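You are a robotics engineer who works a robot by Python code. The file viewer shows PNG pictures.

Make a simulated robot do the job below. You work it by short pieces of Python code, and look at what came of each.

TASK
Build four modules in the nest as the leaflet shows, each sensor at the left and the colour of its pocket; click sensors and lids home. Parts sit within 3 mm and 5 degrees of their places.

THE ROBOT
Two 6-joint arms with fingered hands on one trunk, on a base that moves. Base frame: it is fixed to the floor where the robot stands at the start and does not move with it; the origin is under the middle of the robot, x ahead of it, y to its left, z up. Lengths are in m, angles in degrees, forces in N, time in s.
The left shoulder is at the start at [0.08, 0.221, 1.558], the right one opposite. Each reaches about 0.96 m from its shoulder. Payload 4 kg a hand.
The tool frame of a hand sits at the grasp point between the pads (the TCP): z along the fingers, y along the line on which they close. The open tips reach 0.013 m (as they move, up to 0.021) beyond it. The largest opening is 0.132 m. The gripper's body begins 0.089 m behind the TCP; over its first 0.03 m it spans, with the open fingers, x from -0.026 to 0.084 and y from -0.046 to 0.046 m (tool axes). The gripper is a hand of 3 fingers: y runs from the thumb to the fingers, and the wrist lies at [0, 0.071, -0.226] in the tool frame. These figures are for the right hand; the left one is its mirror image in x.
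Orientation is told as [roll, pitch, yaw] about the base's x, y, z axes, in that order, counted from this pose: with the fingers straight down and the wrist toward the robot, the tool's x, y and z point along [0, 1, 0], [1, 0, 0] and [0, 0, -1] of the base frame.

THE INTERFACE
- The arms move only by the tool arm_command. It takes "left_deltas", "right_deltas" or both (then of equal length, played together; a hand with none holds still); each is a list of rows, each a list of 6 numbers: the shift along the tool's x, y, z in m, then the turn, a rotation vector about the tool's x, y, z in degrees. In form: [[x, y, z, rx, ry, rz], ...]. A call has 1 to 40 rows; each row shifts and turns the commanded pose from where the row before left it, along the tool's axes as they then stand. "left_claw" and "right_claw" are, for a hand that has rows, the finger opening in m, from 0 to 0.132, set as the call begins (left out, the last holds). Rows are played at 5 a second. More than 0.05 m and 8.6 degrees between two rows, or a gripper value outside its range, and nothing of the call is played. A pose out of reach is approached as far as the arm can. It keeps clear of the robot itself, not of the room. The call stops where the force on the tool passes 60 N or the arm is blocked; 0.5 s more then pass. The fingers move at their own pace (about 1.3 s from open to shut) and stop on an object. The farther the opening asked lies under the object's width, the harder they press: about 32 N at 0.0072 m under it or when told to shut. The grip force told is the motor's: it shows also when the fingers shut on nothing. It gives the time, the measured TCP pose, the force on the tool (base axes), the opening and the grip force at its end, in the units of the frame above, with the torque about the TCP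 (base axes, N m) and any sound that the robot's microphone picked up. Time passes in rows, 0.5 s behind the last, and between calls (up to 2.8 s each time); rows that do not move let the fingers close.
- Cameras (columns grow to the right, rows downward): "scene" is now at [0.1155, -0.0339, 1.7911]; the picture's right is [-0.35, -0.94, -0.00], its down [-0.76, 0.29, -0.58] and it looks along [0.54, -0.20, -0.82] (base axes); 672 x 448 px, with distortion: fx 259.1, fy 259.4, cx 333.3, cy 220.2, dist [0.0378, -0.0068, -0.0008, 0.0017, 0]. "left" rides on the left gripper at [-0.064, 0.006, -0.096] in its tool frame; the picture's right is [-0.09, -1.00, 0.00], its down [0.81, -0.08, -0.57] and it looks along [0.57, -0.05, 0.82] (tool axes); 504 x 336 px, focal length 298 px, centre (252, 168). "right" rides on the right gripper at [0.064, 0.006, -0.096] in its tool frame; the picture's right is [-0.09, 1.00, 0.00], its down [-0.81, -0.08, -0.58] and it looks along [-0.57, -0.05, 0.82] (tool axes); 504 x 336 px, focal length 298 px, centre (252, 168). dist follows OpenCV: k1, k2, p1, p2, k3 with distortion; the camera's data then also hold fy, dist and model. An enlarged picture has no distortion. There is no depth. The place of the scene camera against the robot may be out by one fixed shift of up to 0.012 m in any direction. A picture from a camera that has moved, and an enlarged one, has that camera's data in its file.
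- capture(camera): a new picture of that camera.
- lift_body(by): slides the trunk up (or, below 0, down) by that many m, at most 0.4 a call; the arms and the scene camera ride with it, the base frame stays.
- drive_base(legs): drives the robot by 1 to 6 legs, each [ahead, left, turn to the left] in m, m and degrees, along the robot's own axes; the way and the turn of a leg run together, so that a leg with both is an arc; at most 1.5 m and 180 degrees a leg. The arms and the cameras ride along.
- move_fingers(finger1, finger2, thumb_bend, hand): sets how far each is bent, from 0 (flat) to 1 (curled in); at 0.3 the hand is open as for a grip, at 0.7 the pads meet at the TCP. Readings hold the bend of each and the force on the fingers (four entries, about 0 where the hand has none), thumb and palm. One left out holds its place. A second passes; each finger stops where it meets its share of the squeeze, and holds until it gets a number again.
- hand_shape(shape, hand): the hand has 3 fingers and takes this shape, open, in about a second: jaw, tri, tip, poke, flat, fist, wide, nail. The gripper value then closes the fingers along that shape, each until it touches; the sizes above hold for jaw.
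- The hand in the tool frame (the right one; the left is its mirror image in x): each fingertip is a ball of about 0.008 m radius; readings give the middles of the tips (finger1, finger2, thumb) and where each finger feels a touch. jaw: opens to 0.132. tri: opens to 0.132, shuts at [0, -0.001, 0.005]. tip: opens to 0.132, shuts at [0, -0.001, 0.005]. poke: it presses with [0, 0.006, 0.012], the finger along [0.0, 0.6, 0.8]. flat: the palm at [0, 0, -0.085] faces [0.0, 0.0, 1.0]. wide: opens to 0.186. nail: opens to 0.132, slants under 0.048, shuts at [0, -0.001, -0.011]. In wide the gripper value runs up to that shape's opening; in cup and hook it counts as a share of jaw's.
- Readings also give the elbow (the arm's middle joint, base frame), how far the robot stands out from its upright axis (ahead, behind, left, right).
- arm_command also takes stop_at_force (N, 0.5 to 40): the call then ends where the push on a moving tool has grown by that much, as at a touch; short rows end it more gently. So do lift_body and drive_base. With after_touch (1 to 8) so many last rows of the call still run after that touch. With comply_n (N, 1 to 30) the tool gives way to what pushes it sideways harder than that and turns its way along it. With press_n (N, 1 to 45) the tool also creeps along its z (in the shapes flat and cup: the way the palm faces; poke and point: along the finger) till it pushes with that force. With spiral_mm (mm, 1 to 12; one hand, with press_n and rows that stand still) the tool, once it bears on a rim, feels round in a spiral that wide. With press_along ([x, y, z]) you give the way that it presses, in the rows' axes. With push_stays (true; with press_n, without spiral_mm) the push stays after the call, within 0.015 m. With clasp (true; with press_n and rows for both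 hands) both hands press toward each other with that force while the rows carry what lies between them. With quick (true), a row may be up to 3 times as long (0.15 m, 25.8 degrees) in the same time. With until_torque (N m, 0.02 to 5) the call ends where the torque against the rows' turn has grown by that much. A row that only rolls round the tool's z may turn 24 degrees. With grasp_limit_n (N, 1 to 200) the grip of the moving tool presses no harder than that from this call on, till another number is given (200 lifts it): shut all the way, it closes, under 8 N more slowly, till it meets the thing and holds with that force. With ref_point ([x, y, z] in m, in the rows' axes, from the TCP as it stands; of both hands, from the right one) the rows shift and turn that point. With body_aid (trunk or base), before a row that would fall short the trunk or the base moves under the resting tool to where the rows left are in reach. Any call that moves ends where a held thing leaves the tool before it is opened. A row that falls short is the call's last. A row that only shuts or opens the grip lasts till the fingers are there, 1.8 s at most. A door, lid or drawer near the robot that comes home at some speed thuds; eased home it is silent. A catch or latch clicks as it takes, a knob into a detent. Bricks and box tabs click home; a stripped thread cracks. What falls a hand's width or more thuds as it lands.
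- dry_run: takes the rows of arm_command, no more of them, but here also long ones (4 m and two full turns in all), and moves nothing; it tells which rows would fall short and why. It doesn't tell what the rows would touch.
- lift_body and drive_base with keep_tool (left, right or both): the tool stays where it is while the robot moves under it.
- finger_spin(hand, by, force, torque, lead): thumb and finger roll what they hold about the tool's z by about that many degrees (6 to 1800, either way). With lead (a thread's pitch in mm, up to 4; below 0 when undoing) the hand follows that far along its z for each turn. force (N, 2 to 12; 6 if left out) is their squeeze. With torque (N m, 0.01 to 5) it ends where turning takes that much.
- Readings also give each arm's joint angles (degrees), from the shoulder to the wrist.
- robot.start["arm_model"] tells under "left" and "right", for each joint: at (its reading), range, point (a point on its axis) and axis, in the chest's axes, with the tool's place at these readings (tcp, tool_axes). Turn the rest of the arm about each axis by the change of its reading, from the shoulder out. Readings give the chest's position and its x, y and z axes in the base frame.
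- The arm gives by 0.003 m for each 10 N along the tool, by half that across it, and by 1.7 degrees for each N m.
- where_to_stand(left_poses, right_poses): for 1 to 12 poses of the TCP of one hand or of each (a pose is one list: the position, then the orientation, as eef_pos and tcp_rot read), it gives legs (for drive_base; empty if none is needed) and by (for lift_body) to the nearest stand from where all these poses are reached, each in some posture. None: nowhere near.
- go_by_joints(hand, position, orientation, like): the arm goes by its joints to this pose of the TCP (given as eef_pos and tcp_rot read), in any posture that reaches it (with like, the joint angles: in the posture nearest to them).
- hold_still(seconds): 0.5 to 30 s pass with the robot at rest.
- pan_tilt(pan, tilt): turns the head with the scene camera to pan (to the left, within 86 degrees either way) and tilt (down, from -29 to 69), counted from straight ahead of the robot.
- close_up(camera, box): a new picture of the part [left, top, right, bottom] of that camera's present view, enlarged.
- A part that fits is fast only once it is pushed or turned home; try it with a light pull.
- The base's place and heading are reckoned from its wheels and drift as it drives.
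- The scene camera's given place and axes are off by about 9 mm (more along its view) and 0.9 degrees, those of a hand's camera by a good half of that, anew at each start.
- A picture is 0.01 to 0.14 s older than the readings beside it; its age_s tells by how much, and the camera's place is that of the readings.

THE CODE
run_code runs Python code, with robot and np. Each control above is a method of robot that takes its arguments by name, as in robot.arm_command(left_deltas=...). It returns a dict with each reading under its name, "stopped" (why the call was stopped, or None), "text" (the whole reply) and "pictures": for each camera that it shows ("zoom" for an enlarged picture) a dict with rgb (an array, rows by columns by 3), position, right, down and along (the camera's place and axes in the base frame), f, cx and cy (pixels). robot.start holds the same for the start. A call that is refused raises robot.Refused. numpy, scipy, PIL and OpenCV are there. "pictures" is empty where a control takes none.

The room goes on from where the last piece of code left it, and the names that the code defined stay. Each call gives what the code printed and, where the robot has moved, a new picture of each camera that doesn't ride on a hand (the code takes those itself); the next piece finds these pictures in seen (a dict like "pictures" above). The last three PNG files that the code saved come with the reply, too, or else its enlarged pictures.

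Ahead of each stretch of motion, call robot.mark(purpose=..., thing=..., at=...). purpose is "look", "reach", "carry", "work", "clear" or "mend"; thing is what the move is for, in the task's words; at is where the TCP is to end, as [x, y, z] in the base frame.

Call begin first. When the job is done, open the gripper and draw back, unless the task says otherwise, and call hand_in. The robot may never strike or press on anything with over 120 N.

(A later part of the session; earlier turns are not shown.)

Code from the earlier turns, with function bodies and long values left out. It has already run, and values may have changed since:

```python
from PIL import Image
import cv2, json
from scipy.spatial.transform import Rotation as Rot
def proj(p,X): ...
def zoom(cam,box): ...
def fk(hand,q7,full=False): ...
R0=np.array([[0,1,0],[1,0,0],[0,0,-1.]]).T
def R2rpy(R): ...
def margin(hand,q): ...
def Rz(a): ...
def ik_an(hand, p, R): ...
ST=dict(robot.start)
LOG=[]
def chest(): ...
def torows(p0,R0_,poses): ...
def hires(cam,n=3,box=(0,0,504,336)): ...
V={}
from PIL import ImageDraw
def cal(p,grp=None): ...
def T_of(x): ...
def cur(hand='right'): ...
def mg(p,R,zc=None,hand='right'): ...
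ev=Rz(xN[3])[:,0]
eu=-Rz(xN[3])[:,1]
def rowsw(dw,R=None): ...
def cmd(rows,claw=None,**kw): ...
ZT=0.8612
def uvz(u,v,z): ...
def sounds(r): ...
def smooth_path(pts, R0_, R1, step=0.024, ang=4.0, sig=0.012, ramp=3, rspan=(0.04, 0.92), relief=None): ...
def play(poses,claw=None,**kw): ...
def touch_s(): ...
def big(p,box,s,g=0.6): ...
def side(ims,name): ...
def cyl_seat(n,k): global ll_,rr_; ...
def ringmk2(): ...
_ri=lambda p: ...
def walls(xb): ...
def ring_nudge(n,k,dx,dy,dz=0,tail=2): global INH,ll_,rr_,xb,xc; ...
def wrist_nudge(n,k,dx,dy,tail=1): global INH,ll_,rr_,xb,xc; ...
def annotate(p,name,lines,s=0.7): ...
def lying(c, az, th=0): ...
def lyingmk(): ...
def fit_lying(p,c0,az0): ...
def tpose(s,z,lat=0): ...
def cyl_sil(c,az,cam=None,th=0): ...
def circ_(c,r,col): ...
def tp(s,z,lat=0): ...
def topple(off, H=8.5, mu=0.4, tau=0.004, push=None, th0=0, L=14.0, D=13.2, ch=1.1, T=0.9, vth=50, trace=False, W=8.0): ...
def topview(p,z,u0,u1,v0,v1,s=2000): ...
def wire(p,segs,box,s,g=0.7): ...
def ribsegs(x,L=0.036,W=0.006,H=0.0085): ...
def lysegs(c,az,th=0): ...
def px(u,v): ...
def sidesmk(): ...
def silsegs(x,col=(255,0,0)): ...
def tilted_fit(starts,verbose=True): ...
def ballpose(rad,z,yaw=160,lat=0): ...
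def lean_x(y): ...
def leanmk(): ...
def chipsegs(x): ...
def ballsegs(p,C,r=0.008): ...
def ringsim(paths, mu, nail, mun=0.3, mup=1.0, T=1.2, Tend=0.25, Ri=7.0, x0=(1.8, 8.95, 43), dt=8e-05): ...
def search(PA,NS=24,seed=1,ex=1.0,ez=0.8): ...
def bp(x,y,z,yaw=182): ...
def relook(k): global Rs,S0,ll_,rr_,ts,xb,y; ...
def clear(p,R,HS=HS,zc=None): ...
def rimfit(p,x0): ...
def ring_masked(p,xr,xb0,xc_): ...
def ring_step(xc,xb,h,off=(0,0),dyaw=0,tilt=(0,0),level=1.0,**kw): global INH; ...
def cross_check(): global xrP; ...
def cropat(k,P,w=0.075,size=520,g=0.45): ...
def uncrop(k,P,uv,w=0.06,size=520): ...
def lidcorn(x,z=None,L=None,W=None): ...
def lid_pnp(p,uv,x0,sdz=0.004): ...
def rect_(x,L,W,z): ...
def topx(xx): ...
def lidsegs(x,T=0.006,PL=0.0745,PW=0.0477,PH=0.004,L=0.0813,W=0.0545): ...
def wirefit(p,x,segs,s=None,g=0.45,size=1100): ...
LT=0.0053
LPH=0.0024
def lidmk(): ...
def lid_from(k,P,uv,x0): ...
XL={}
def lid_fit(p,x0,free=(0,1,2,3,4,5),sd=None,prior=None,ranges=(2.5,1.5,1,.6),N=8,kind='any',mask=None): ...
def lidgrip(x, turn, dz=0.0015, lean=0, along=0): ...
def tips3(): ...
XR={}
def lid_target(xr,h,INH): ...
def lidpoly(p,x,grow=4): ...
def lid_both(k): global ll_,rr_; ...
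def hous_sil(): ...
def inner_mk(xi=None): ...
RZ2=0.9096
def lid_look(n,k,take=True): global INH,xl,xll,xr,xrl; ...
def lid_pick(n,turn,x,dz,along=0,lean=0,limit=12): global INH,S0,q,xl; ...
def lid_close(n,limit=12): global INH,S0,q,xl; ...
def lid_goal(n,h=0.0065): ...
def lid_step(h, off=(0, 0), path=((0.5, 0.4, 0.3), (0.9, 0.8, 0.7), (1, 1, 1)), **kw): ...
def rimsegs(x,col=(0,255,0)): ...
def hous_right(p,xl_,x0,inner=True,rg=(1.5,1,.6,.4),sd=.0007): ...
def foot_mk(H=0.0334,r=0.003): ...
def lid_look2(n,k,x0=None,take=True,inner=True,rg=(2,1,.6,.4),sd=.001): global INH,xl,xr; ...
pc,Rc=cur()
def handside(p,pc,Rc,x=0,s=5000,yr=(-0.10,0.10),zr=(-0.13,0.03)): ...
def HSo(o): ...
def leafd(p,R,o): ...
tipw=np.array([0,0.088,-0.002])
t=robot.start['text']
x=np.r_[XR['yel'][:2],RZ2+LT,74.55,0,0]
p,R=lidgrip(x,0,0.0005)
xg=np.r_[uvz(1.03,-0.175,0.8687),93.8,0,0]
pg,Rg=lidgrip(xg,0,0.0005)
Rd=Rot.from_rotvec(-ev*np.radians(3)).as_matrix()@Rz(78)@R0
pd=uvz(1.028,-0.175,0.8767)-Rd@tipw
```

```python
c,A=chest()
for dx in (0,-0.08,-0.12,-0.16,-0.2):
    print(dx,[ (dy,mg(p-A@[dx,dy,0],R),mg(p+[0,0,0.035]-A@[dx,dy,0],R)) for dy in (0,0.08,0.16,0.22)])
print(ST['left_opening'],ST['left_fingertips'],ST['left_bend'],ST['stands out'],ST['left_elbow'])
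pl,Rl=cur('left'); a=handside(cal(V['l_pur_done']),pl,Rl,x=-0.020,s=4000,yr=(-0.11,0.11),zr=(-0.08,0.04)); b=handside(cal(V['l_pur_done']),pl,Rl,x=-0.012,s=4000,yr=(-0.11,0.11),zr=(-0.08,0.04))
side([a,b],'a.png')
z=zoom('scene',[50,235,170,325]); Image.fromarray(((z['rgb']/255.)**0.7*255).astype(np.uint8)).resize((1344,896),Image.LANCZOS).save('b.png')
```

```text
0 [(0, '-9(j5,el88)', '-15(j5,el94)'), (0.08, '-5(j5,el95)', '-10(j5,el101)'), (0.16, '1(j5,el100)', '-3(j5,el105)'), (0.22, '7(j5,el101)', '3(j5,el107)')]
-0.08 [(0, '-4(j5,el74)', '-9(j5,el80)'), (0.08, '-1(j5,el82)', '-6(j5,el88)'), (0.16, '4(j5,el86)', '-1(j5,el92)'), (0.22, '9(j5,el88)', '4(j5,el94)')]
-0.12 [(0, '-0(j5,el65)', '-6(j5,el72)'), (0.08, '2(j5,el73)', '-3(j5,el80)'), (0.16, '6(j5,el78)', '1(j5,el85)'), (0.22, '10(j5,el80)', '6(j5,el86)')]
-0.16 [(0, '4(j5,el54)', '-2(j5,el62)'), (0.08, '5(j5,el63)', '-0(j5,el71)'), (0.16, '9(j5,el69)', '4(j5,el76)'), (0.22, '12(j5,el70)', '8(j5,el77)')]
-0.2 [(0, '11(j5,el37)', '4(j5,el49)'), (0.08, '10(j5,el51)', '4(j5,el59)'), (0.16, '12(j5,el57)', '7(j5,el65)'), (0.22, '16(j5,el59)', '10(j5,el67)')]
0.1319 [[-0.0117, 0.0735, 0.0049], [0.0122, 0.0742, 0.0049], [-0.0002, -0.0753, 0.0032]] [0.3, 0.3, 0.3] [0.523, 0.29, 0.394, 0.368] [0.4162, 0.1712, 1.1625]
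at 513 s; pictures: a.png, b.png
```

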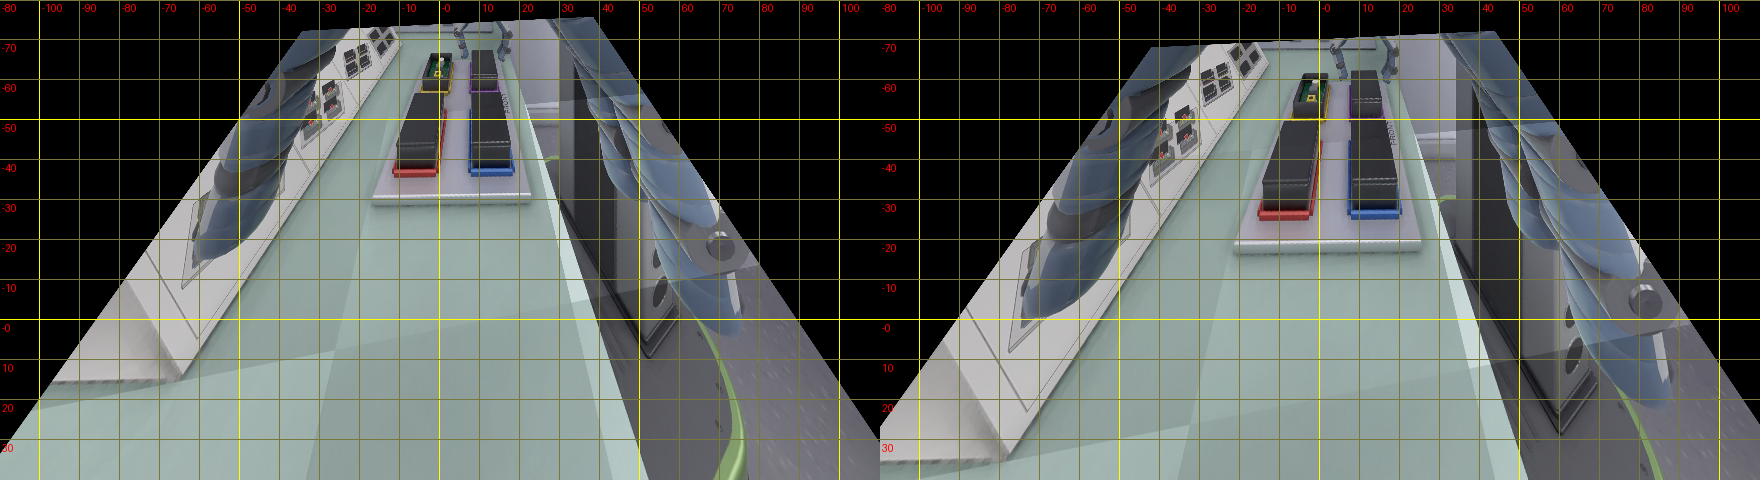

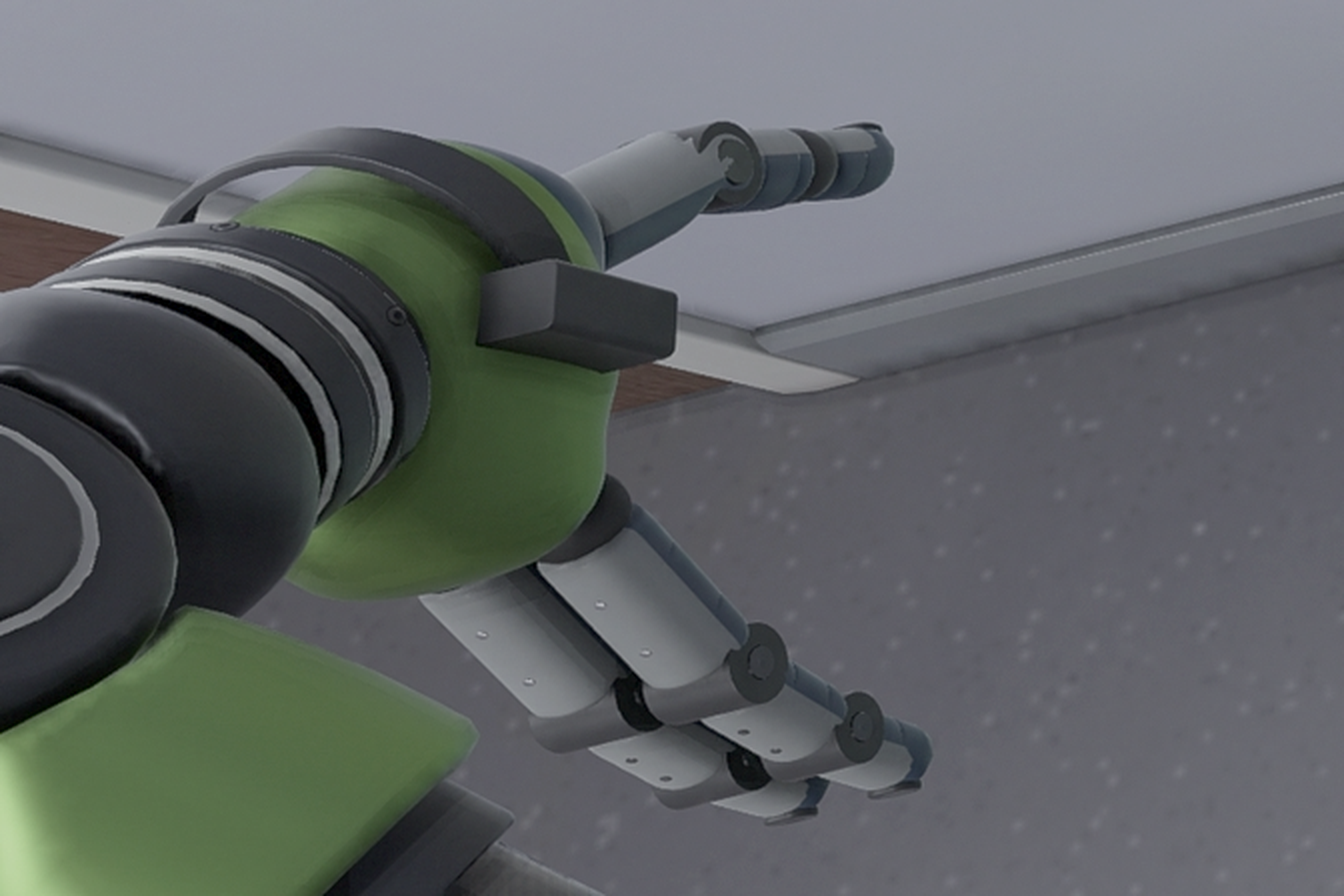

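```python
xp=np.r_[XR['yel'][:2],RZ2+LT,74.55,0,0]; pP,RP=lidgrip(xp,0,0.0005)
def mgb(p,R,dx,dy,th,dz=0):
    c,A=chest(); c2=c+A@[dx,dy,dz]; A2=Rz(th)@A; q_,D=ik_an('right',A2.T@(p-c2),A2.T@R)
    if q_ is None: return 'X'
    m,j=margin('right',q_); return f'{m:.0f}(j{j},el{q_[3]:.0f})'
for th in (-30,-20,-10,0,10,20,30):
    print(th,[((dx,dy),mgb(pP+[0,0,0.03],RP,dx,dy,th)) for dx,dy in ((0,0),(-0.1,0),(0,0.1),(-0.1,0.1),(-0.15,0.15),(-0.18,0.24))])
tipj=np.array([0,0.0738,0.0049])
Rd=Rot.from_rotvec(-ev*np.radians(3)).as_matrix()@Rz(80)@R0
pH=uvz(1.022,-0.100,0.8767+0.045)-Rd@tipj; print(pH@eu,pH@ev,pH[2],leafd(pH,Rd,0.132))
p0,R_=cur()
PATH=smooth_path([p0,uvz(0.645,0.10,0.965),uvz(0.76,-0.09,0.99),uvz(0.92,-0.195,0.975),uvz(1.00,-0.185,0.95),pH],R_,Rd,step=0.032,ang=5,sig=0.025,rspan=(0.3,0.95))
for pp_,RR in PATH: print(np.round([pp_@eu,pp_@ev,pp_[2],R2rpy(RR)[2]],3),leafd(pp_,RR,0.132))
print(robot.dry_run(right_deltas=torows(p0,R_,PATH))['text'][:400])
```

```text
-30 [((0, 0), '-5(j5,el70)'), ((-0.1, 0), '9(j5,el36)'), ((0, 0.1), '-2(j5,el80)'), ((-0.1, 0.1), '8(j5,el53)'), ((-0.15, 0.15), '18(j5,el33)'), ((-0.18, 0.24), 'X')]
-20 [((0, 0), '-9(j5,el78)'), ((-0.1, 0), '2(j5,el53)'), ((0, 0.1), '-5(j5,el88)'), ((-0.1, 0.1), '3(j5,el65)'), ((-0.15, 0.15), '10(j5,el53)'), ((-0.18, 0.24), '19(j5,el44)')]
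-10 [((0, 0), '-12(j5,el86)'), ((-0.1, 0), '-3(j5,el65)'), ((0, 0.1), '-7(j5,el95)'), ((-0.1, 0.1), '-1(j5,el76)'), ((-0.15, 0.15), '6(j5,el66)'), ((-0.18, 0.24), '13(j5,el60)')]
0 [((0, 0), '-14(j5,el93)'), ((-0.1, 0), '-7(j5,el75)'), ((0, 0.1), '-8(j5,el102)'), ((-0.1, 0.1), '-3(j5,el85)'), ((-0.15, 0.15), '3(j5,el77)'), ((-0.18, 0.24), '11(j5,el71)')]
10 [((0, 0), '-15(j5,el100)'), ((-0.1, 0), '-9(j5,el85)'), ((0, 0.1), '-8(j5,el108)'), ((-0.1, 0.1), '-4(j5,el93)'), ((-0.15, 0.15), '2(j5,el85)'), ((-0.18, 0.24), '10(j5,el80)')]
20 [((0, 0), '-15(j5,el106)'), ((-0.1, 0), '-10(j5,el92)'), ((0, 0.1), '-6(j5,el113)'), ((-0.1, 0.1), '-4(j5,el99)'), ((-0.15, 0.15), '2(j5,el92)'), ((-0.18, 0.24), '11(j5,el87)')]
30 [((0, 0), '-14(j5,el112)'), ((-0.1, 0), '-10(j5,el99)'), ((0, 0.1), '-3(j5,el117)'), ((-0.1, 0.1), '-2(j5,el105)'), ((-0.15, 0.15), '4(j5,el98)'), ((-0.18, 0.24), '13(j5,el92)')]
1.0286990961988107 -0.17347058970775842 0.926957809250373 leaflet 58(12) right wall 350(13) back wall 28(7) 30(j5,el66)
[  0.627   0.119   0.935 164.472] leaflet 145(13) right wall 308(14) back wall 385(13) 33(j3,el114)
[  0.635   0.111   0.946 164.472] leaflet 138(13) right wall 303(14) back wall 378(13) 31(j3,el116)
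[  0.648   0.093   0.96  164.472] leaflet 125(13) right wall 293(14) back wall 365(13) 27(j3,el120)
[  0.664   0.068   0.969 164.472] leaflet 109(13) right wall 283(14) back wall 349(13) 24(j3,el123)
[  0.68    0.042   0.973 164.472] leaflet 93(13) right wall 278(14) back wall 333(13) 22(j3,el125)
[  0.696   0.015   0.976 164.472] leaflet 77(13) right wall 283(14) back wall 317(13) 20(j3,el127)
[  0.712  -0.011   0.98  164.472] leaflet 61(13) right wall 297(14) back wall 301(13) 19(j3,el128)
[  0.728  -0.037   0.983 160.081] leaflet 48(13) right wall 315(14) back wall 285(13) 18(j3,el129)
[  0.742  -0.059   0.986 155.231] leaflet 51(10) right wall 332(14) back wall 273(13) 18(j3,el129)
[  0.755  -0.077   0.988 150.381] leaflet 63(10) right wall 347(14) back wall 261(13) 19(j3,el128)
[  0.768  -0.092   0.988 145.531] leaflet 79(10) right wall 359(14) back wall 249(13) 20(j3,el127)
[  0.783  -0.104   0.988 140.681] leaflet 85(2) right wall 369(14) back wall 237(13) 21(j3,el126)
[  0.798  -0.115   0.986 135.831] leaflet 87(2) right wall 376(14) back wall 225(13) 23(j3,el124)
[  0.813  -0.125   0.985 130.982] leaflet 87(4) right wall 382(14) back wall 214(13) 25(j3,el122)
[  0.828  -0.135   0.984 126.132] leaflet 86(9) right wall 386(0) back wall 203(13) 27(j3,el120)
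[  0.842  -0.144   0.982 121.282] leaflet 73(9) right wall 379(0) back wall 193(13) 30(j3,el117)
[  0.857  -0.154   0.981 116.433] leaflet 64(9) right wall 372(0) back wall 183(13) 32(j3,el115)
[  0.872  -0.163   0.98  111.583] leaflet 61(9) right wall 366(0) back wall 173(13) 35(j3,el112)
[  0.887  -0.173   0.978 106.734] leaflet 64(9) right wall 360(13) back wall 163(13) 34(j5,el109)
[  0.903  -0.182   0.976 101.884] leaflet 71(9) right wall 348(13) back wall 153(10) 33(j5,el105)
[ 0.922 -0.188  0.973 97.035] leaflet 75(9) right wall 339(13) back wall 140(10) 31(j5,el101)
[ 0.942 -0.191  0.968 92.186] leaflet 76(12) right wall 335(13) back wall 125(10) 29(j5,el96)
[ 0.965 -0.189  0.961 87.337] leaflet 74(12) right wall 335(13) back wall 101(7) 28(j5,el89)
[ 0.99  -0.185  0.951 82.491] leaflet 69(12) right wall 339(13) back wall 69(7) 27(j5,el81)
[ 1.013 -0.179  0.938 79.993] leaflet 63(12) right wall 344(13) back wall 44(7) 28(j5,el73)
[ 1.025 -0.175  0.93  79.993] leaflet 59(12) right wall 349(13) back wall 31(7) 29(j5,el68)
[ 1.029 -0.173  0.927 79.993] leaflet 58(12) right wall 350(13) back wall 28(7) 30(j5,el66)
every row is in reach
right fingertips at the last pose, as now bent (base frame): [[0.941, -0.399, 0.921], [0.964, -0.404, 0.923], [0.938, -0.485, 0.923]]
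at 513 s; pictures: scene
```

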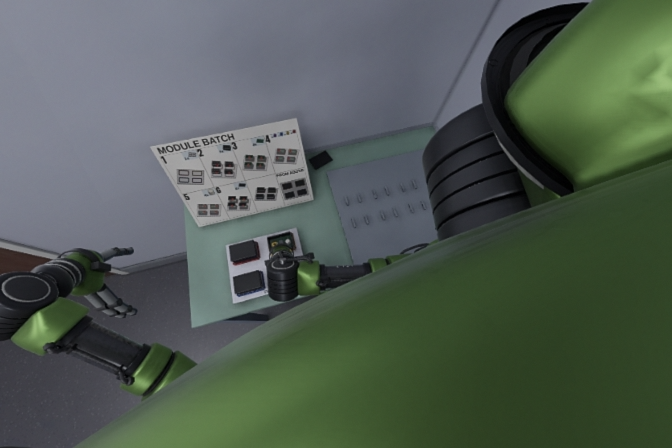

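```python
robot.mark(purpose='reach',thing='last lid',at=[float(a) for a in pH-[0,0,0.045]])
r=play(PATH,0.132); print(sounds(r))
V['rL1_h']=hires('right',3); q=cal(V['rL1_h'])
x=lid_fit(q,np.r_[XL['L1'][:4],0,0],prior={4:(0,1),5:(0,1)},N=10); print(x,x[:3]@eu,x[:3]@ev)
S0=T_of(x); print(tips3())
side([wirefit(q,None,lidsegs(x,LT,PH=LPH),size=700),big(q,(0,0,1512,1008),0.65,0.6)],'a.png')
topview(q,ZT,0.92,1.12,-0.28,0.02,3000).save('b.png')
```

```text
rows 27 ik ((np.float64(18.2), 3, 8), array([ 15.,  21.,   0.,  66., -40., -85., -87.]))
t 518.9 stopped None | pos [0.9451, -0.4425, 0.9284] rot [-3.4, 0.3, 79.7] F [0.9, 0.5, -0.3] open 0.1317 grip 0.1 q [15.2, 20.4, 0.0, 67.7, -40.4, -85.4, -87.0]
  extra {"right joints allow a turn about the tool's z of": [270.0, -70.0]}
  tips [[0.0119, 0.0744, 0.0051], [-0.0122, 0.0742, 0.0054], [-0.0001, -0.0751, 0.0038]] ff [0.0, 0.1, 0.0, 0.0, 0.1, 0.0]
[]
  best 112
   n 116/154 med|e| 0.22px in1px 0.94 px/mm 5.2
   sd [0.31 0.16 0.52 0.3  0.4  0.52]
[ 0.9792 -0.361   0.8625 93.7997  0.1042 -0.1659] 1.0399731166885613 -0.08774424629624152
[[-3.9, 33.2, 58.9], [-10.0, 9.9, 60.1], [-151.8, 58.0, 62.2]]
at 519 s; pictures: scene, a.png, b.png
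```

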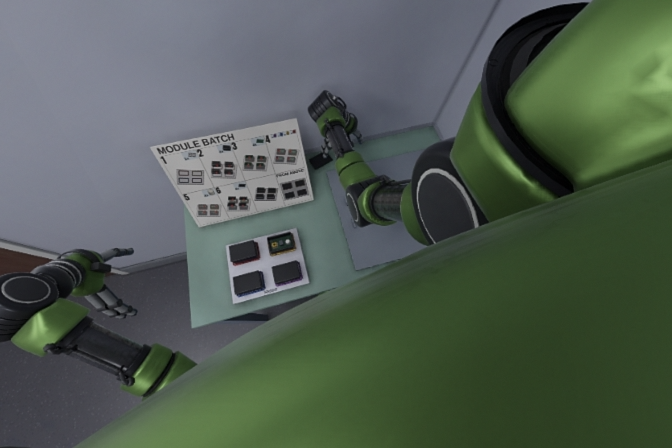

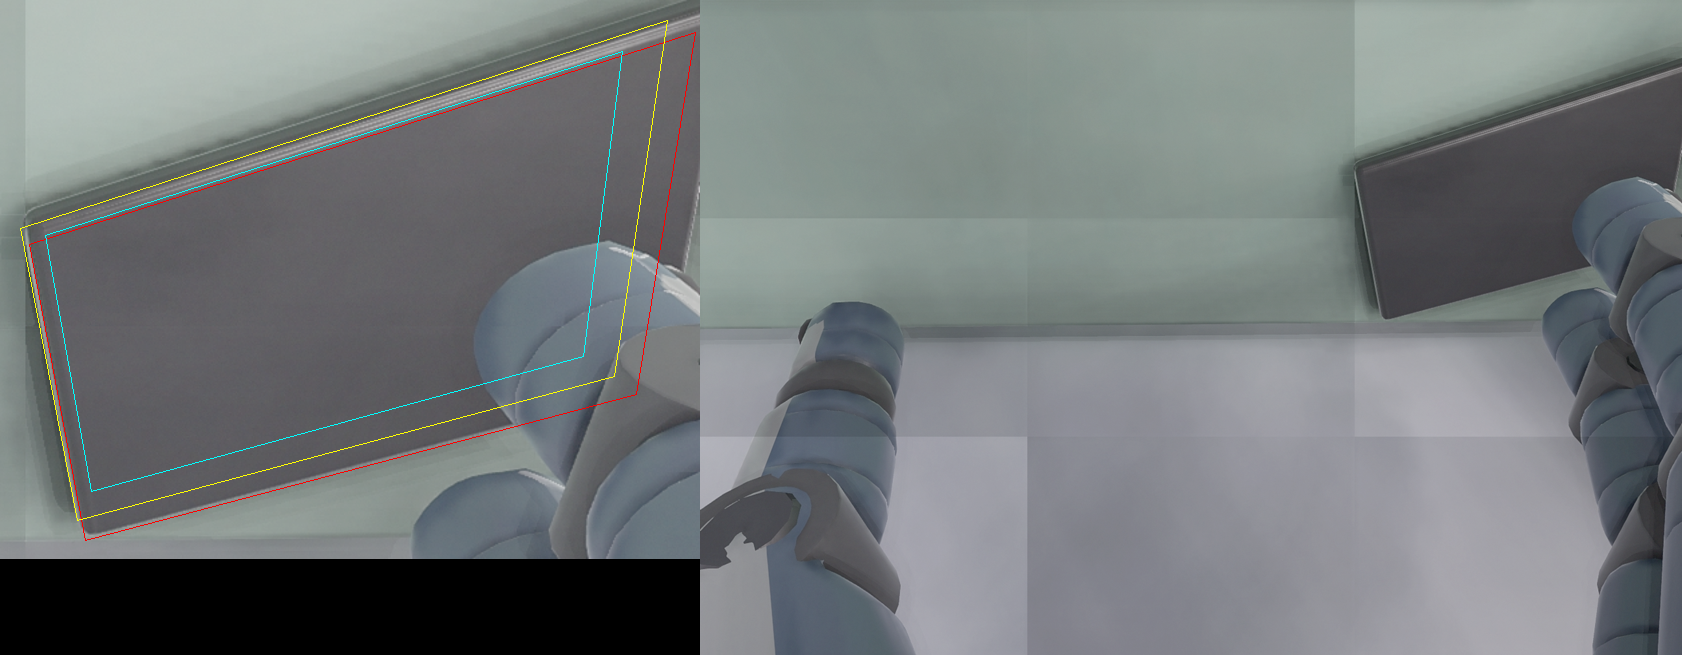

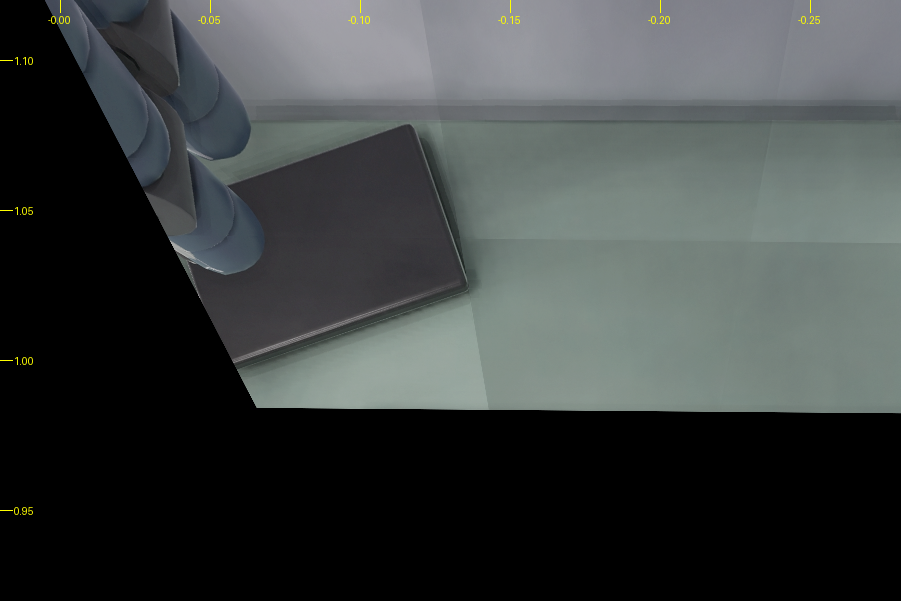

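```python
x=lid_fit(q,np.r_[XL['L1'][:4],0,0],free=(0,1,3),N=10); print(x,x[:3]@eu,x[:3]@ev)
S0=T_of(x); print(tips3())
wirefit(q,None,lidsegs(x,LT,PH=LPH),size=900).save('a.png')
XL['L1b']=x.copy()
Rd=Rot.from_rotvec(-ev*np.radians(2.5)).as_matrix()@Rz(80)@R0
tipj=np.array([0,0.0743,0.0052])
pD=S0[0]+S0[1]@[-0.006,0.003,0.008]-Rd@tipj; print(pD,pD@eu,pD@ev,leafd(pD,Rd,0.132))
print(np.round((pD+np.array(ST['right_fingertips'])@Rd.T-S0[0])@S0[1]*1000,1))
```

```text
best 103
   n 116/154 med|e| 0.15px in1px 0.86 px/mm 5.4
   sd [0.07 0.1  0.19]
[ 0.9738 -0.3622  0.8687 93.5335  0.      0.    ] 1.0350659819113746 -0.09035465497002984
[[-3.4, 27.6, 52.7], [-9.3, 4.2, 53.9], [-151.4, 51.7, 55.7]]
[ 0.9581 -0.4415  0.8822] 1.0409557055806768 -0.17097204107484104 leaflet 26(7) right wall 352(13) back wall 14(7) 38(j5,el50)
[[  -3.1   14.5    7.6]
 [  -9.    -8.8    8.3]
 [-151.3   37.9   10. ]]
at 519 s; pictures: a.png
```

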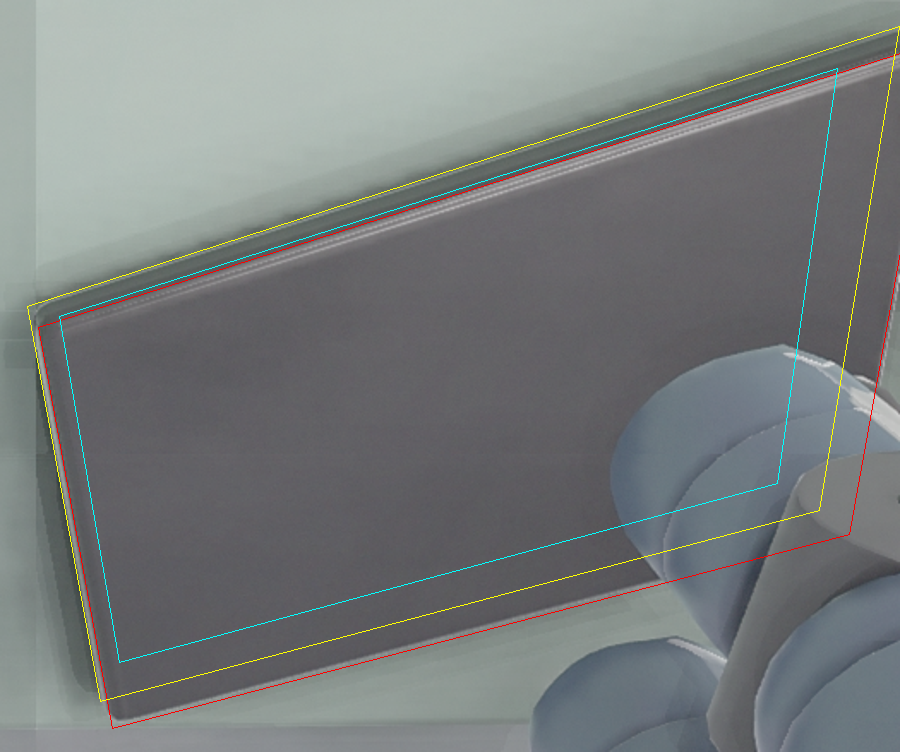

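```python
Rd=Rot.from_rotvec(-ev*np.radians(3)).as_matrix()@Rz(79.5)@R0
pD=S0[0]+S0[1]@[-0.007,0.004,0.008]-Rd@tipj; print(leafd(pD,Rd,0.132))
p0,R_=cur(); up=(p0-pD)[2]
r=play([(np.r_[(pD+(p0-pD)*a)[:2],pD[2]+h],Rd) for a,h in ((0.7,up*0.8),(0.3,up*0.5),(0.05,up*0.25),(0,0.005))])
print(tips3())
p0,R_=cur(); r=cmd(torows(p0,R_,[(pD+[0,0,h],Rd) for h in (0.0025,0.0005,-0.001,-0.0025)]),stop_at_force=2.5); print(tips3(),touch_s())
V['rL1_t']=hires('right',3); q=cal(V['rL1_t'])
big(q,(0,0,1512,1008),0.8,0.6).save('a.png')
```

```text
leaflet 27(7) right wall 351(13) back wall 16(7) 37(j5,el51)
rows 4 ik ((np.float64(31.2), 5, 0), array([ 15.,  26.,   0.,  52., -41., -78., -80.]))
t 520.5 stopped None | pos [0.9561, -0.4426, 0.8842] rot [-2.9, 0.2, 79.7] F [-0.6, 0.1, 0.0] open 0.1317 grip 0.0 q [15.0, 24.8, 0.0, 53.8, -41.1, -78.8, -80.9]
  extra {"right joints allow a turn about the tool's z of": [50.0, -70.0]}
  tips [[0.0119, 0.0744, 0.0051], [-0.0122, 0.0742, 0.0054], [-0.0001, -0.0751, 0.0038]] ff [0.0, 0.0, 0.0, 0.0, 0.1, 0.0]
[[-3.8, 15.5, 10.4], [-9.7, -7.8, 11.3], [-151.8, 39.5, 12.6]]
t 521.6 stopped None | pos [0.9565, -0.4424, 0.8816] rot [-2.7, 0.2, 79.2] F [-0.8, -1.0, 0.5] open 0.1317 grip 0.1 q [15.0, 25.3, 0.0, 52.4, -41.1, -78.4, -80.0]
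  extra {'right_touch': [[0.012, 0.0733, 0.013], None, None], "right joints allow a turn about the tool's z of": [50.0, -70.0]}
  tips [[0.0119, 0.0744, 0.0051], [-0.0122, 0.0742, 0.0054], [-0.0001, -0.0751, 0.0038]] ff [0.4, 0.1, 0.0, 0.0, 0.1, 0.0]
[[-3.5, 13.8, 8.2], [-9.6, -9.5, 9.1], [-151.4, 39.0, 10.3]] [array([-4.7, 13.8,  0.3]), None, None]
at 522 s; pictures: scene, a.png
```

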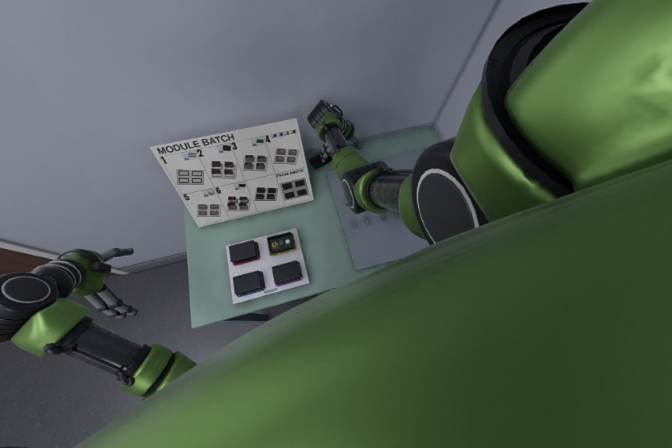

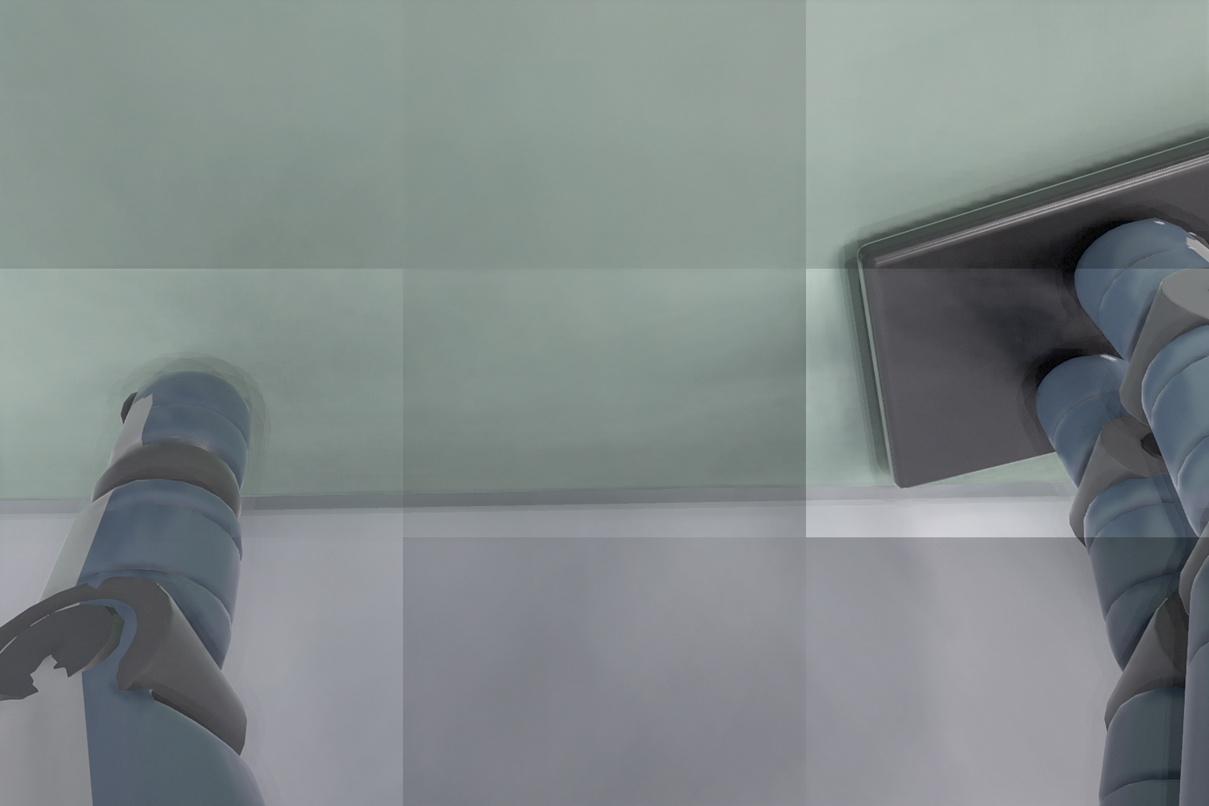

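```python
d=(-0.085*ev-0.003*eu); w=np.array([0,0,2,4,6,8,9,9,9,9,9,8,6,4,2.]); w/=w.sum()
robot.mark(purpose='work',thing='last lid (slide it clear of the leaflet stand)',at=[float(a) for a in cur()[0]+d])
r=cmd(rowsw([d*a for a in w]),press_n=3.5); print(sounds(r)); print(tips3(),touch_s())
V['rL1_s']=hires('right',3); q=cal(V['rL1_s'])
big(q,(0,0,1512,1008),0.8,0.6).save('a.png'); topview(q,0.8687,0.92,1.12,-0.34,-0.04,3000).save('b.png')
```

```text
t 525.0 stopped None | pos [0.93, -0.5227, 0.8801] rot [-2.8, -0.3, 79.2] F [0.8, 1.0, 4.3] open 0.1318 grip 0.0 q [24.5, 24.8, 0.0, 52.9, -40.8, -72.4, -87.4]
  extra {'right_touch': [[0.0117, 0.0737, 0.0109], [-0.0115, 0.0744, 0.0128], None], "right joints allow a turn about the tool's z of": [50.0, -60.0]}
  tips [[0.0119, 0.0744, 0.0051], [-0.0122, 0.0742, 0.0054], [-0.0001, -0.0751, 0.0038]] ff [2.9, 0.6, 0.0, 0.1, 0.1, 0.0]
[]
[[-82.2, 45.2, 6.9], [-88.3, 21.9, 7.8], [-230.0, 70.5, 7.5]] [array([-82.9,  44.9,   1.1]), array([-88. ,  22.2,   0.3]), None]
at 525 s; pictures: scene, a.png, b.png
```

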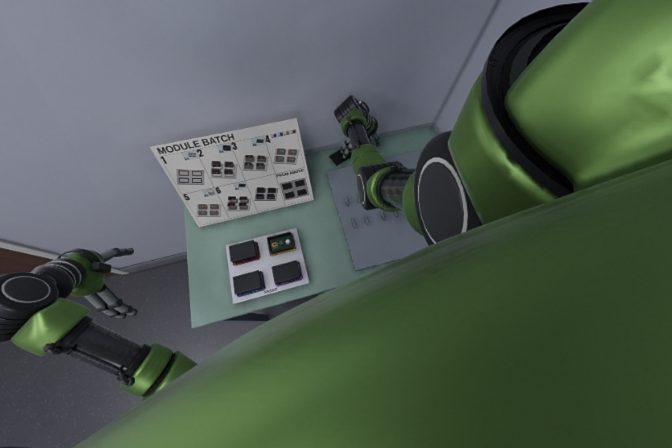

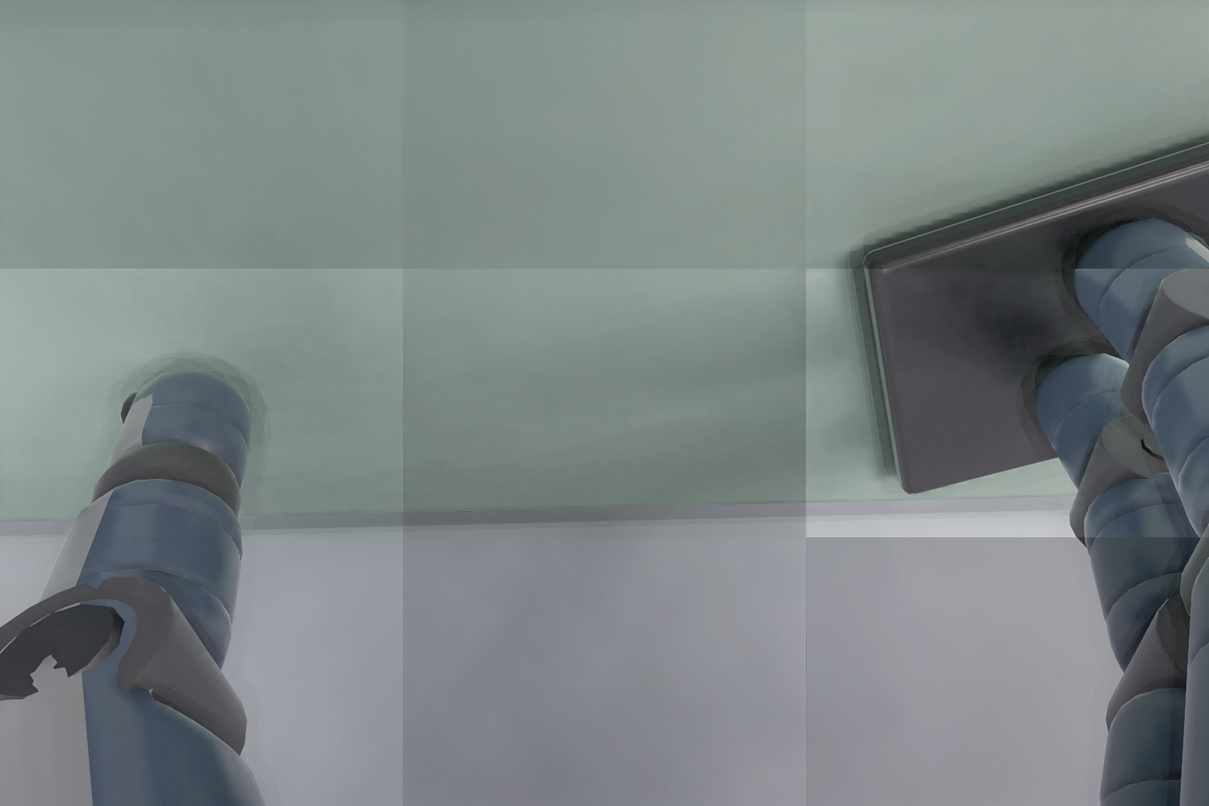

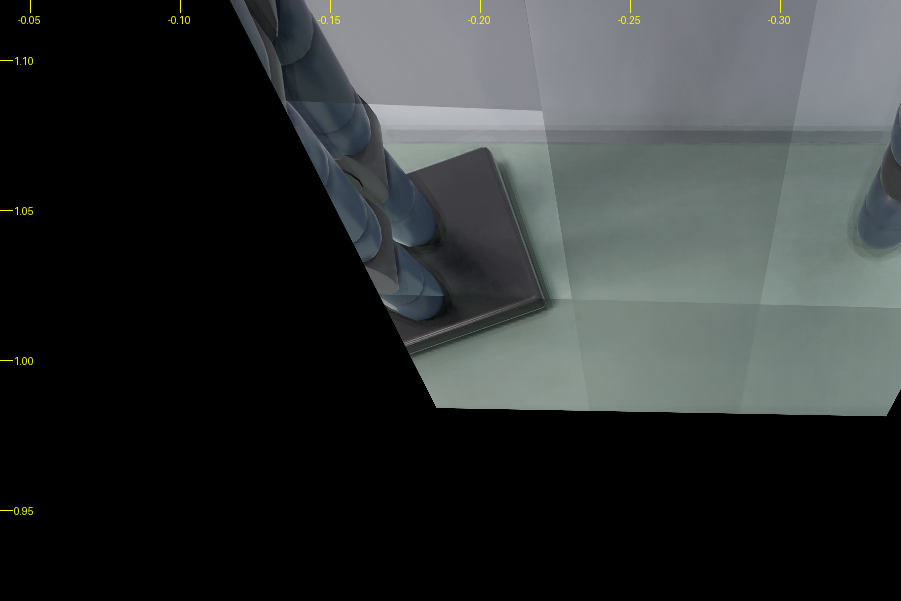

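```python
x=lid_fit(q,np.r_[XL['L1b'][:3]+d*0.99,XL['L1b'][3],0,0],free=(0,1,3),N=10); print(x,x[:3]@eu,x[:3]@ev)
S0=T_of(x); XL['L1c']=x.copy()
pG,RG=lidgrip(x,0,dz=0.0005); print(leafd(pG,RG,0.096),R2rpy(RG))
p0,R_=cur()
PATH=smooth_path([p0,p0+[0,0,0.012],(p0+pG)/2+[0,0,0.020],pG+[0,0,0.018]],R_,RG,step=0.014,ang=3,sig=0.006,ramp=2,rspan=(0.12,0.95))
for pp_,RR in PATH: print(np.round([pp_@eu,pp_@ev,pp_[2],R2rpy(RR)[2]],4),leafd(pp_,RR,0.11))
```

```text
best 58
   n 76/154 med|e| 0.21px in1px 0.75 px/mm 7.3
   sd [0.13 0.1  0.3 ]
[ 0.9494 -0.4413  0.8687 94.0035  0.      0.    ] 1.0325254447091545 -0.17307778145366345
leaflet 26(7) right wall 361(13) back wall 29(7) 45(j5,el53) [ 0.      0.     94.0035]
[ 1.0367 -0.2558  0.884  79.2446] leaflet 105(7) right wall 271(13) back wall 18(7) 43(j5,el52)
[ 1.0364 -0.251   0.8923 79.5317] leaflet 104(7) right wall 276(13) back wall 18(7) 41(j5,el55)
[ 1.0357 -0.2377  0.8947 81.7053] leaflet 93(7) right wall 290(13) back wall 20(7) 41(j5,el56)
[ 1.0351 -0.2246  0.8961 84.5151] leaflet 82(7) right wall 304(13) back wall 22(7) 41(j5,el57)
[ 1.0345 -0.2125  0.8966 87.3698] leaflet 71(7) right wall 317(13) back wall 24(7) 41(j5,el58)
[ 1.0339 -0.2     0.8954 90.2254] leaflet 60(7) right wall 330(13) back wall 26(7) 42(j5,el58)
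[ 1.0332 -0.1865  0.8936 92.7996] leaflet 48(7) right wall 345(13) back wall 28(7) 42(j5,el58)
[ 1.0327 -0.1764  0.8923 94.0035] leaflet 40(7) right wall 355(13) back wall 29(7) 42(j5,el58)
[ 1.0325 -0.1731  0.8919 94.0035] leaflet 37(7) right wall 359(13) back wall 29(7) 42(j5,el58)
at 525 s; pictures: none, as the robot has not moved
```

```python
robot.mark(purpose='reach',thing='last lid',at=[float(a) for a in pG])
r=play(PATH)
V['rL1_h2']=hires('right',3); q=cal(V['rL1_h2'])
x=lid_fit(q,x,prior={4:(0,1),5:(0,1)},ranges=(1.5,1,.6,.4),N=10); print(x,x[:3]@eu,x[:3]@ev)
S0=T_of(x); print(tips3())
side([wirefit(q,None,lidsegs(x,LT,PH=LPH),size=900),big(q,(0,0,1512,1008),0.55,0.6)],'a.png')
```

```text
rows 9 ik ((np.float64(40.6), 5, 2), array([ 15.,  23.,   0.,  58., -40., -73., -96.]))
t 527.3 stopped None | pos [0.9477, -0.4416, 0.8904] rot [0.0, 0.8, 94.1] F [0.0, 0.8, 0.5] open 0.1318 grip 0.0 q [15.1, 21.7, 0.0, 59.1, -41.3, -73.3, -95.3]
  extra {"right joints allow a turn about the tool's z of": [60.0, -60.0]}
  tips [[0.0119, 0.0744, 0.0051], [-0.0122, 0.0742, 0.0054], [-0.0001, -0.0751, 0.0038]] ff [0.0, 0.0, 0.0, 0.1, 0.1, 0.0]
  best 101
   n 105/154 med|e| 0.31px in1px 0.90 px/mm 7.1
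   sd [0.14 0.12 0.16 0.24 0.31 0.41]
[ 0.9505 -0.4437  0.8696 94.0836 -0.6416 -0.1457] 1.0342914403031955 -0.17507567751159683
[[76.5, 14.3, 13.7], [76.4, -9.8, 13.1], [-72.9, 1.9, 17.2]]
at 527 s; pictures: scene, a.png
```

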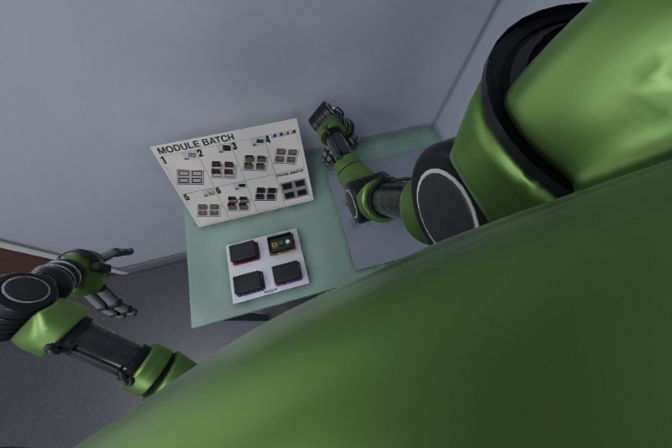

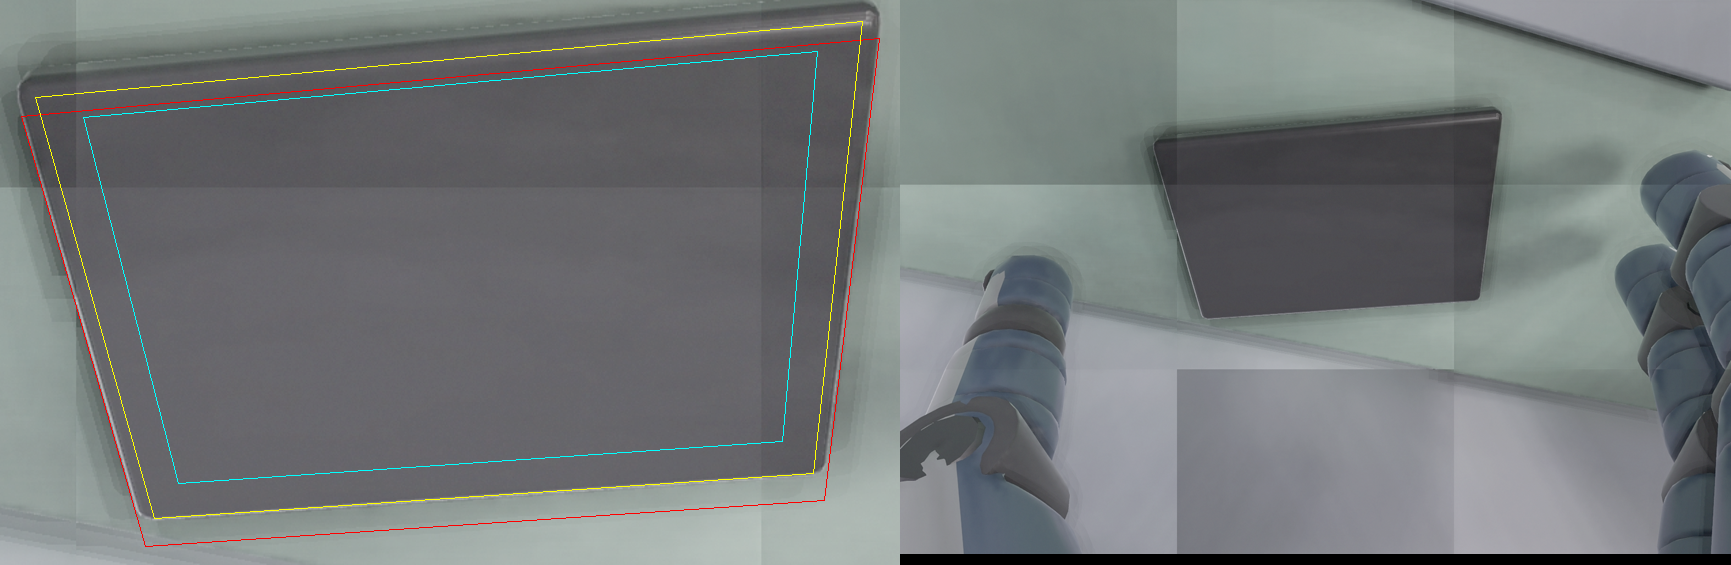

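```python
x1=x.copy(); x1[:3]+=S0[1]@[0,0.0035,0]; x1[2]=0.8687; x1[4:]=0
x=lid_fit(q,x1,free=(0,1,3),ranges=(1.5,1,.6,.4),N=12); print(x)
x2=lid_fit(q,x,prior={4:(0,0.5),5:(0,0.5)},ranges=(.8,.6,.4),N=4); print(x2,x2[:3]@eu,x2[:3]@ev)
S0=T_of(x2); print(tips3())
wirefit(q,None,lidsegs(x2,LT,PH=LPH),size=1200).save('a.png')
```

```text
best 84
   n 106/154 med|e| 0.39px in1px 0.78 px/mm 7.2
   sd [0.07 0.07 0.17]
[ 0.9479 -0.4441  0.8687 94.0463  0.      0.    ]
  best 121
   n 134/154 med|e| 0.27px in1px 0.87 px/mm 7.2
   sd [0.08 0.09 0.13 0.17 0.24 0.31]
[ 0.9475 -0.4439  0.8695 93.8466  0.2414 -0.0394] 1.0313665987390472 -0.17608537672505675
[[76.4, 11.7, 13.8], [76.4, -12.4, 13.6], [-72.9, -1.2, 17.2]]
at 527 s; pictures: a.png
```

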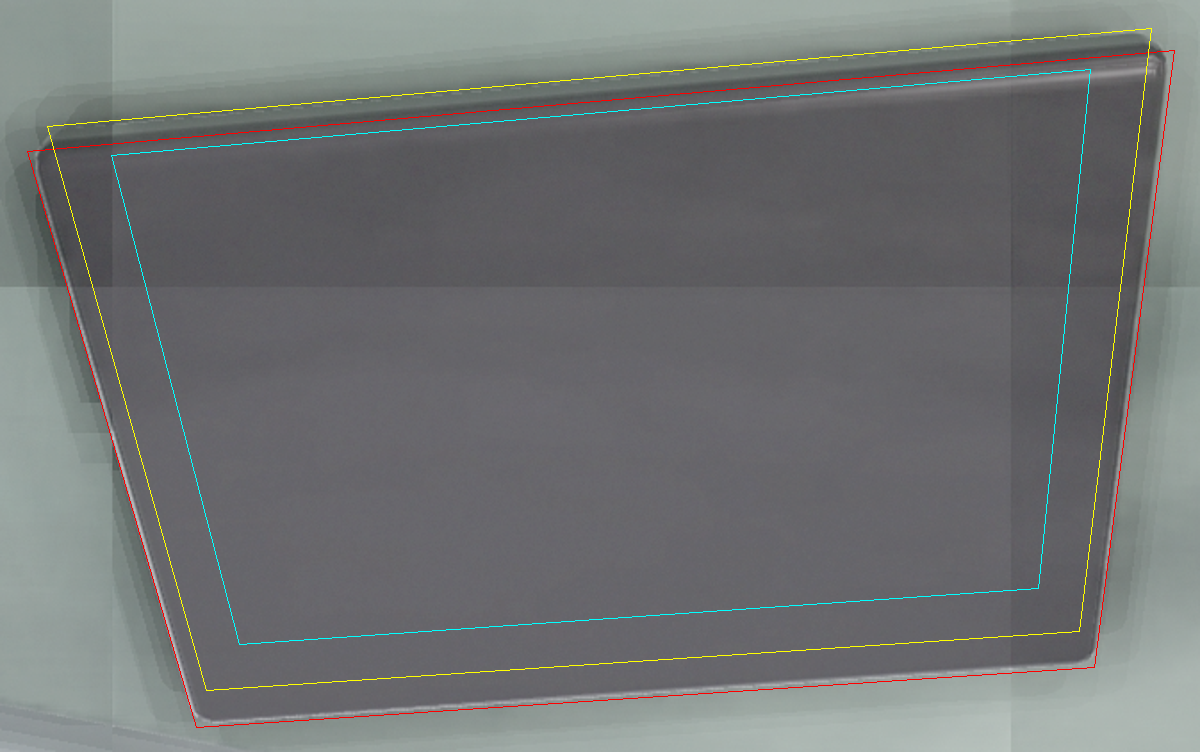

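```python
x=x2.copy(); x[4:]=0; x[2]=0.8690; S0=T_of(x)
pG,RG=lidgrip(x,0,dz=0.0006); p0,R_=cur(); up=(p0-pG)[2]
r=play([(np.r_[(pG+(p0-pG)*a)[:2],pG[2]+h],RG) for a,h in ((0.5,up*0.85),(0.1,up*0.6),(0,up*0.35),(0,0.003))],0.094); print(tips3())
p0,R_=cur(); r=cmd(torows(p0,R_,[(pG+[0,0,0.0015],RG),(pG,RG)]),stop_at_force=2.5); print(tips3(),touch_s())
V['rL1_d']=hires('right',3); q=cal(V['rL1_d']); xl=lid_fit(q,x,prior={4:(0,.5),5:(0,.5)},ranges=(1,.6,.4),N=5); S0=T_of(xl); print(xl,tips3())
side([wirefit(q,None,lidsegs(xl,LT,PH=LPH),size=900),big(q,(0,0,1512,1008),0.55,0.6)],'a.png')
```

```text
rows 4 ik ((np.float64(42.5), 5, 0), array([ 16.,  23.,   0.,  55., -41., -71., -94.]))
t 528.7 stopped None | pos [0.9479, -0.4431, 0.8769] rot [-0.2, 0.4, 93.6] F [0.8, 0.1, 0.5] open 0.0923 grip 0.0 q [15.5, 22.5, 0.0, 55.8, -41.3, -71.3, -93.5]
  extra {"right joints allow a turn about the tool's z of": [50.0, -60.0]}
  tips [[0.0117, 0.0545, 0.0054], [-0.0113, 0.0539, 0.0053], [0.0006, -0.0553, 0.0042]] ff [0.0, 0.1, 0.0, 0.0, 0.0, 0.1]
[[55.3, 10.5, 1.6], [54.6, -12.5, 1.7], [-54.6, -0.3, 3.4]]
t 529.6 stopped None | pos [0.9469, -0.4452, 0.8749] rot [0.1, -0.3, 93.6] F [-0.1, -0.2, 0.4] open 0.0928 grip 0.0 q [16.0, 22.7, 0.0, 55.3, -40.6, -71.0, -94.0]
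  extra {"right joints allow a turn about the tool's z of": [50.0, -60.0]}
  tips [[0.0122, 0.0542, 0.0044], [-0.0117, 0.0551, 0.005], [-0.0001, -0.0559, 0.0038]] ff [0.1, 0.0, 0.0, 0.1, 0.1, 0.1]
[[53.1, 11.4, 3.1], [53.9, -12.5, 2.5], [-57.1, -0.5, 2.8]] []
  best 139
   n 151/154 med|e| 0.27px in1px 0.83 px/mm 7.9
   sd [0.07 0.09 0.12 0.18 0.2  0.29]
[ 0.9489 -0.4438  0.8707 93.7862  0.2142 -0.1189] [[53.1, 12.9, 1.2], [54.0, -11.0, 0.7], [-57.0, 0.9, 1.2]]
at 530 s; pictures: scene, a.png
```

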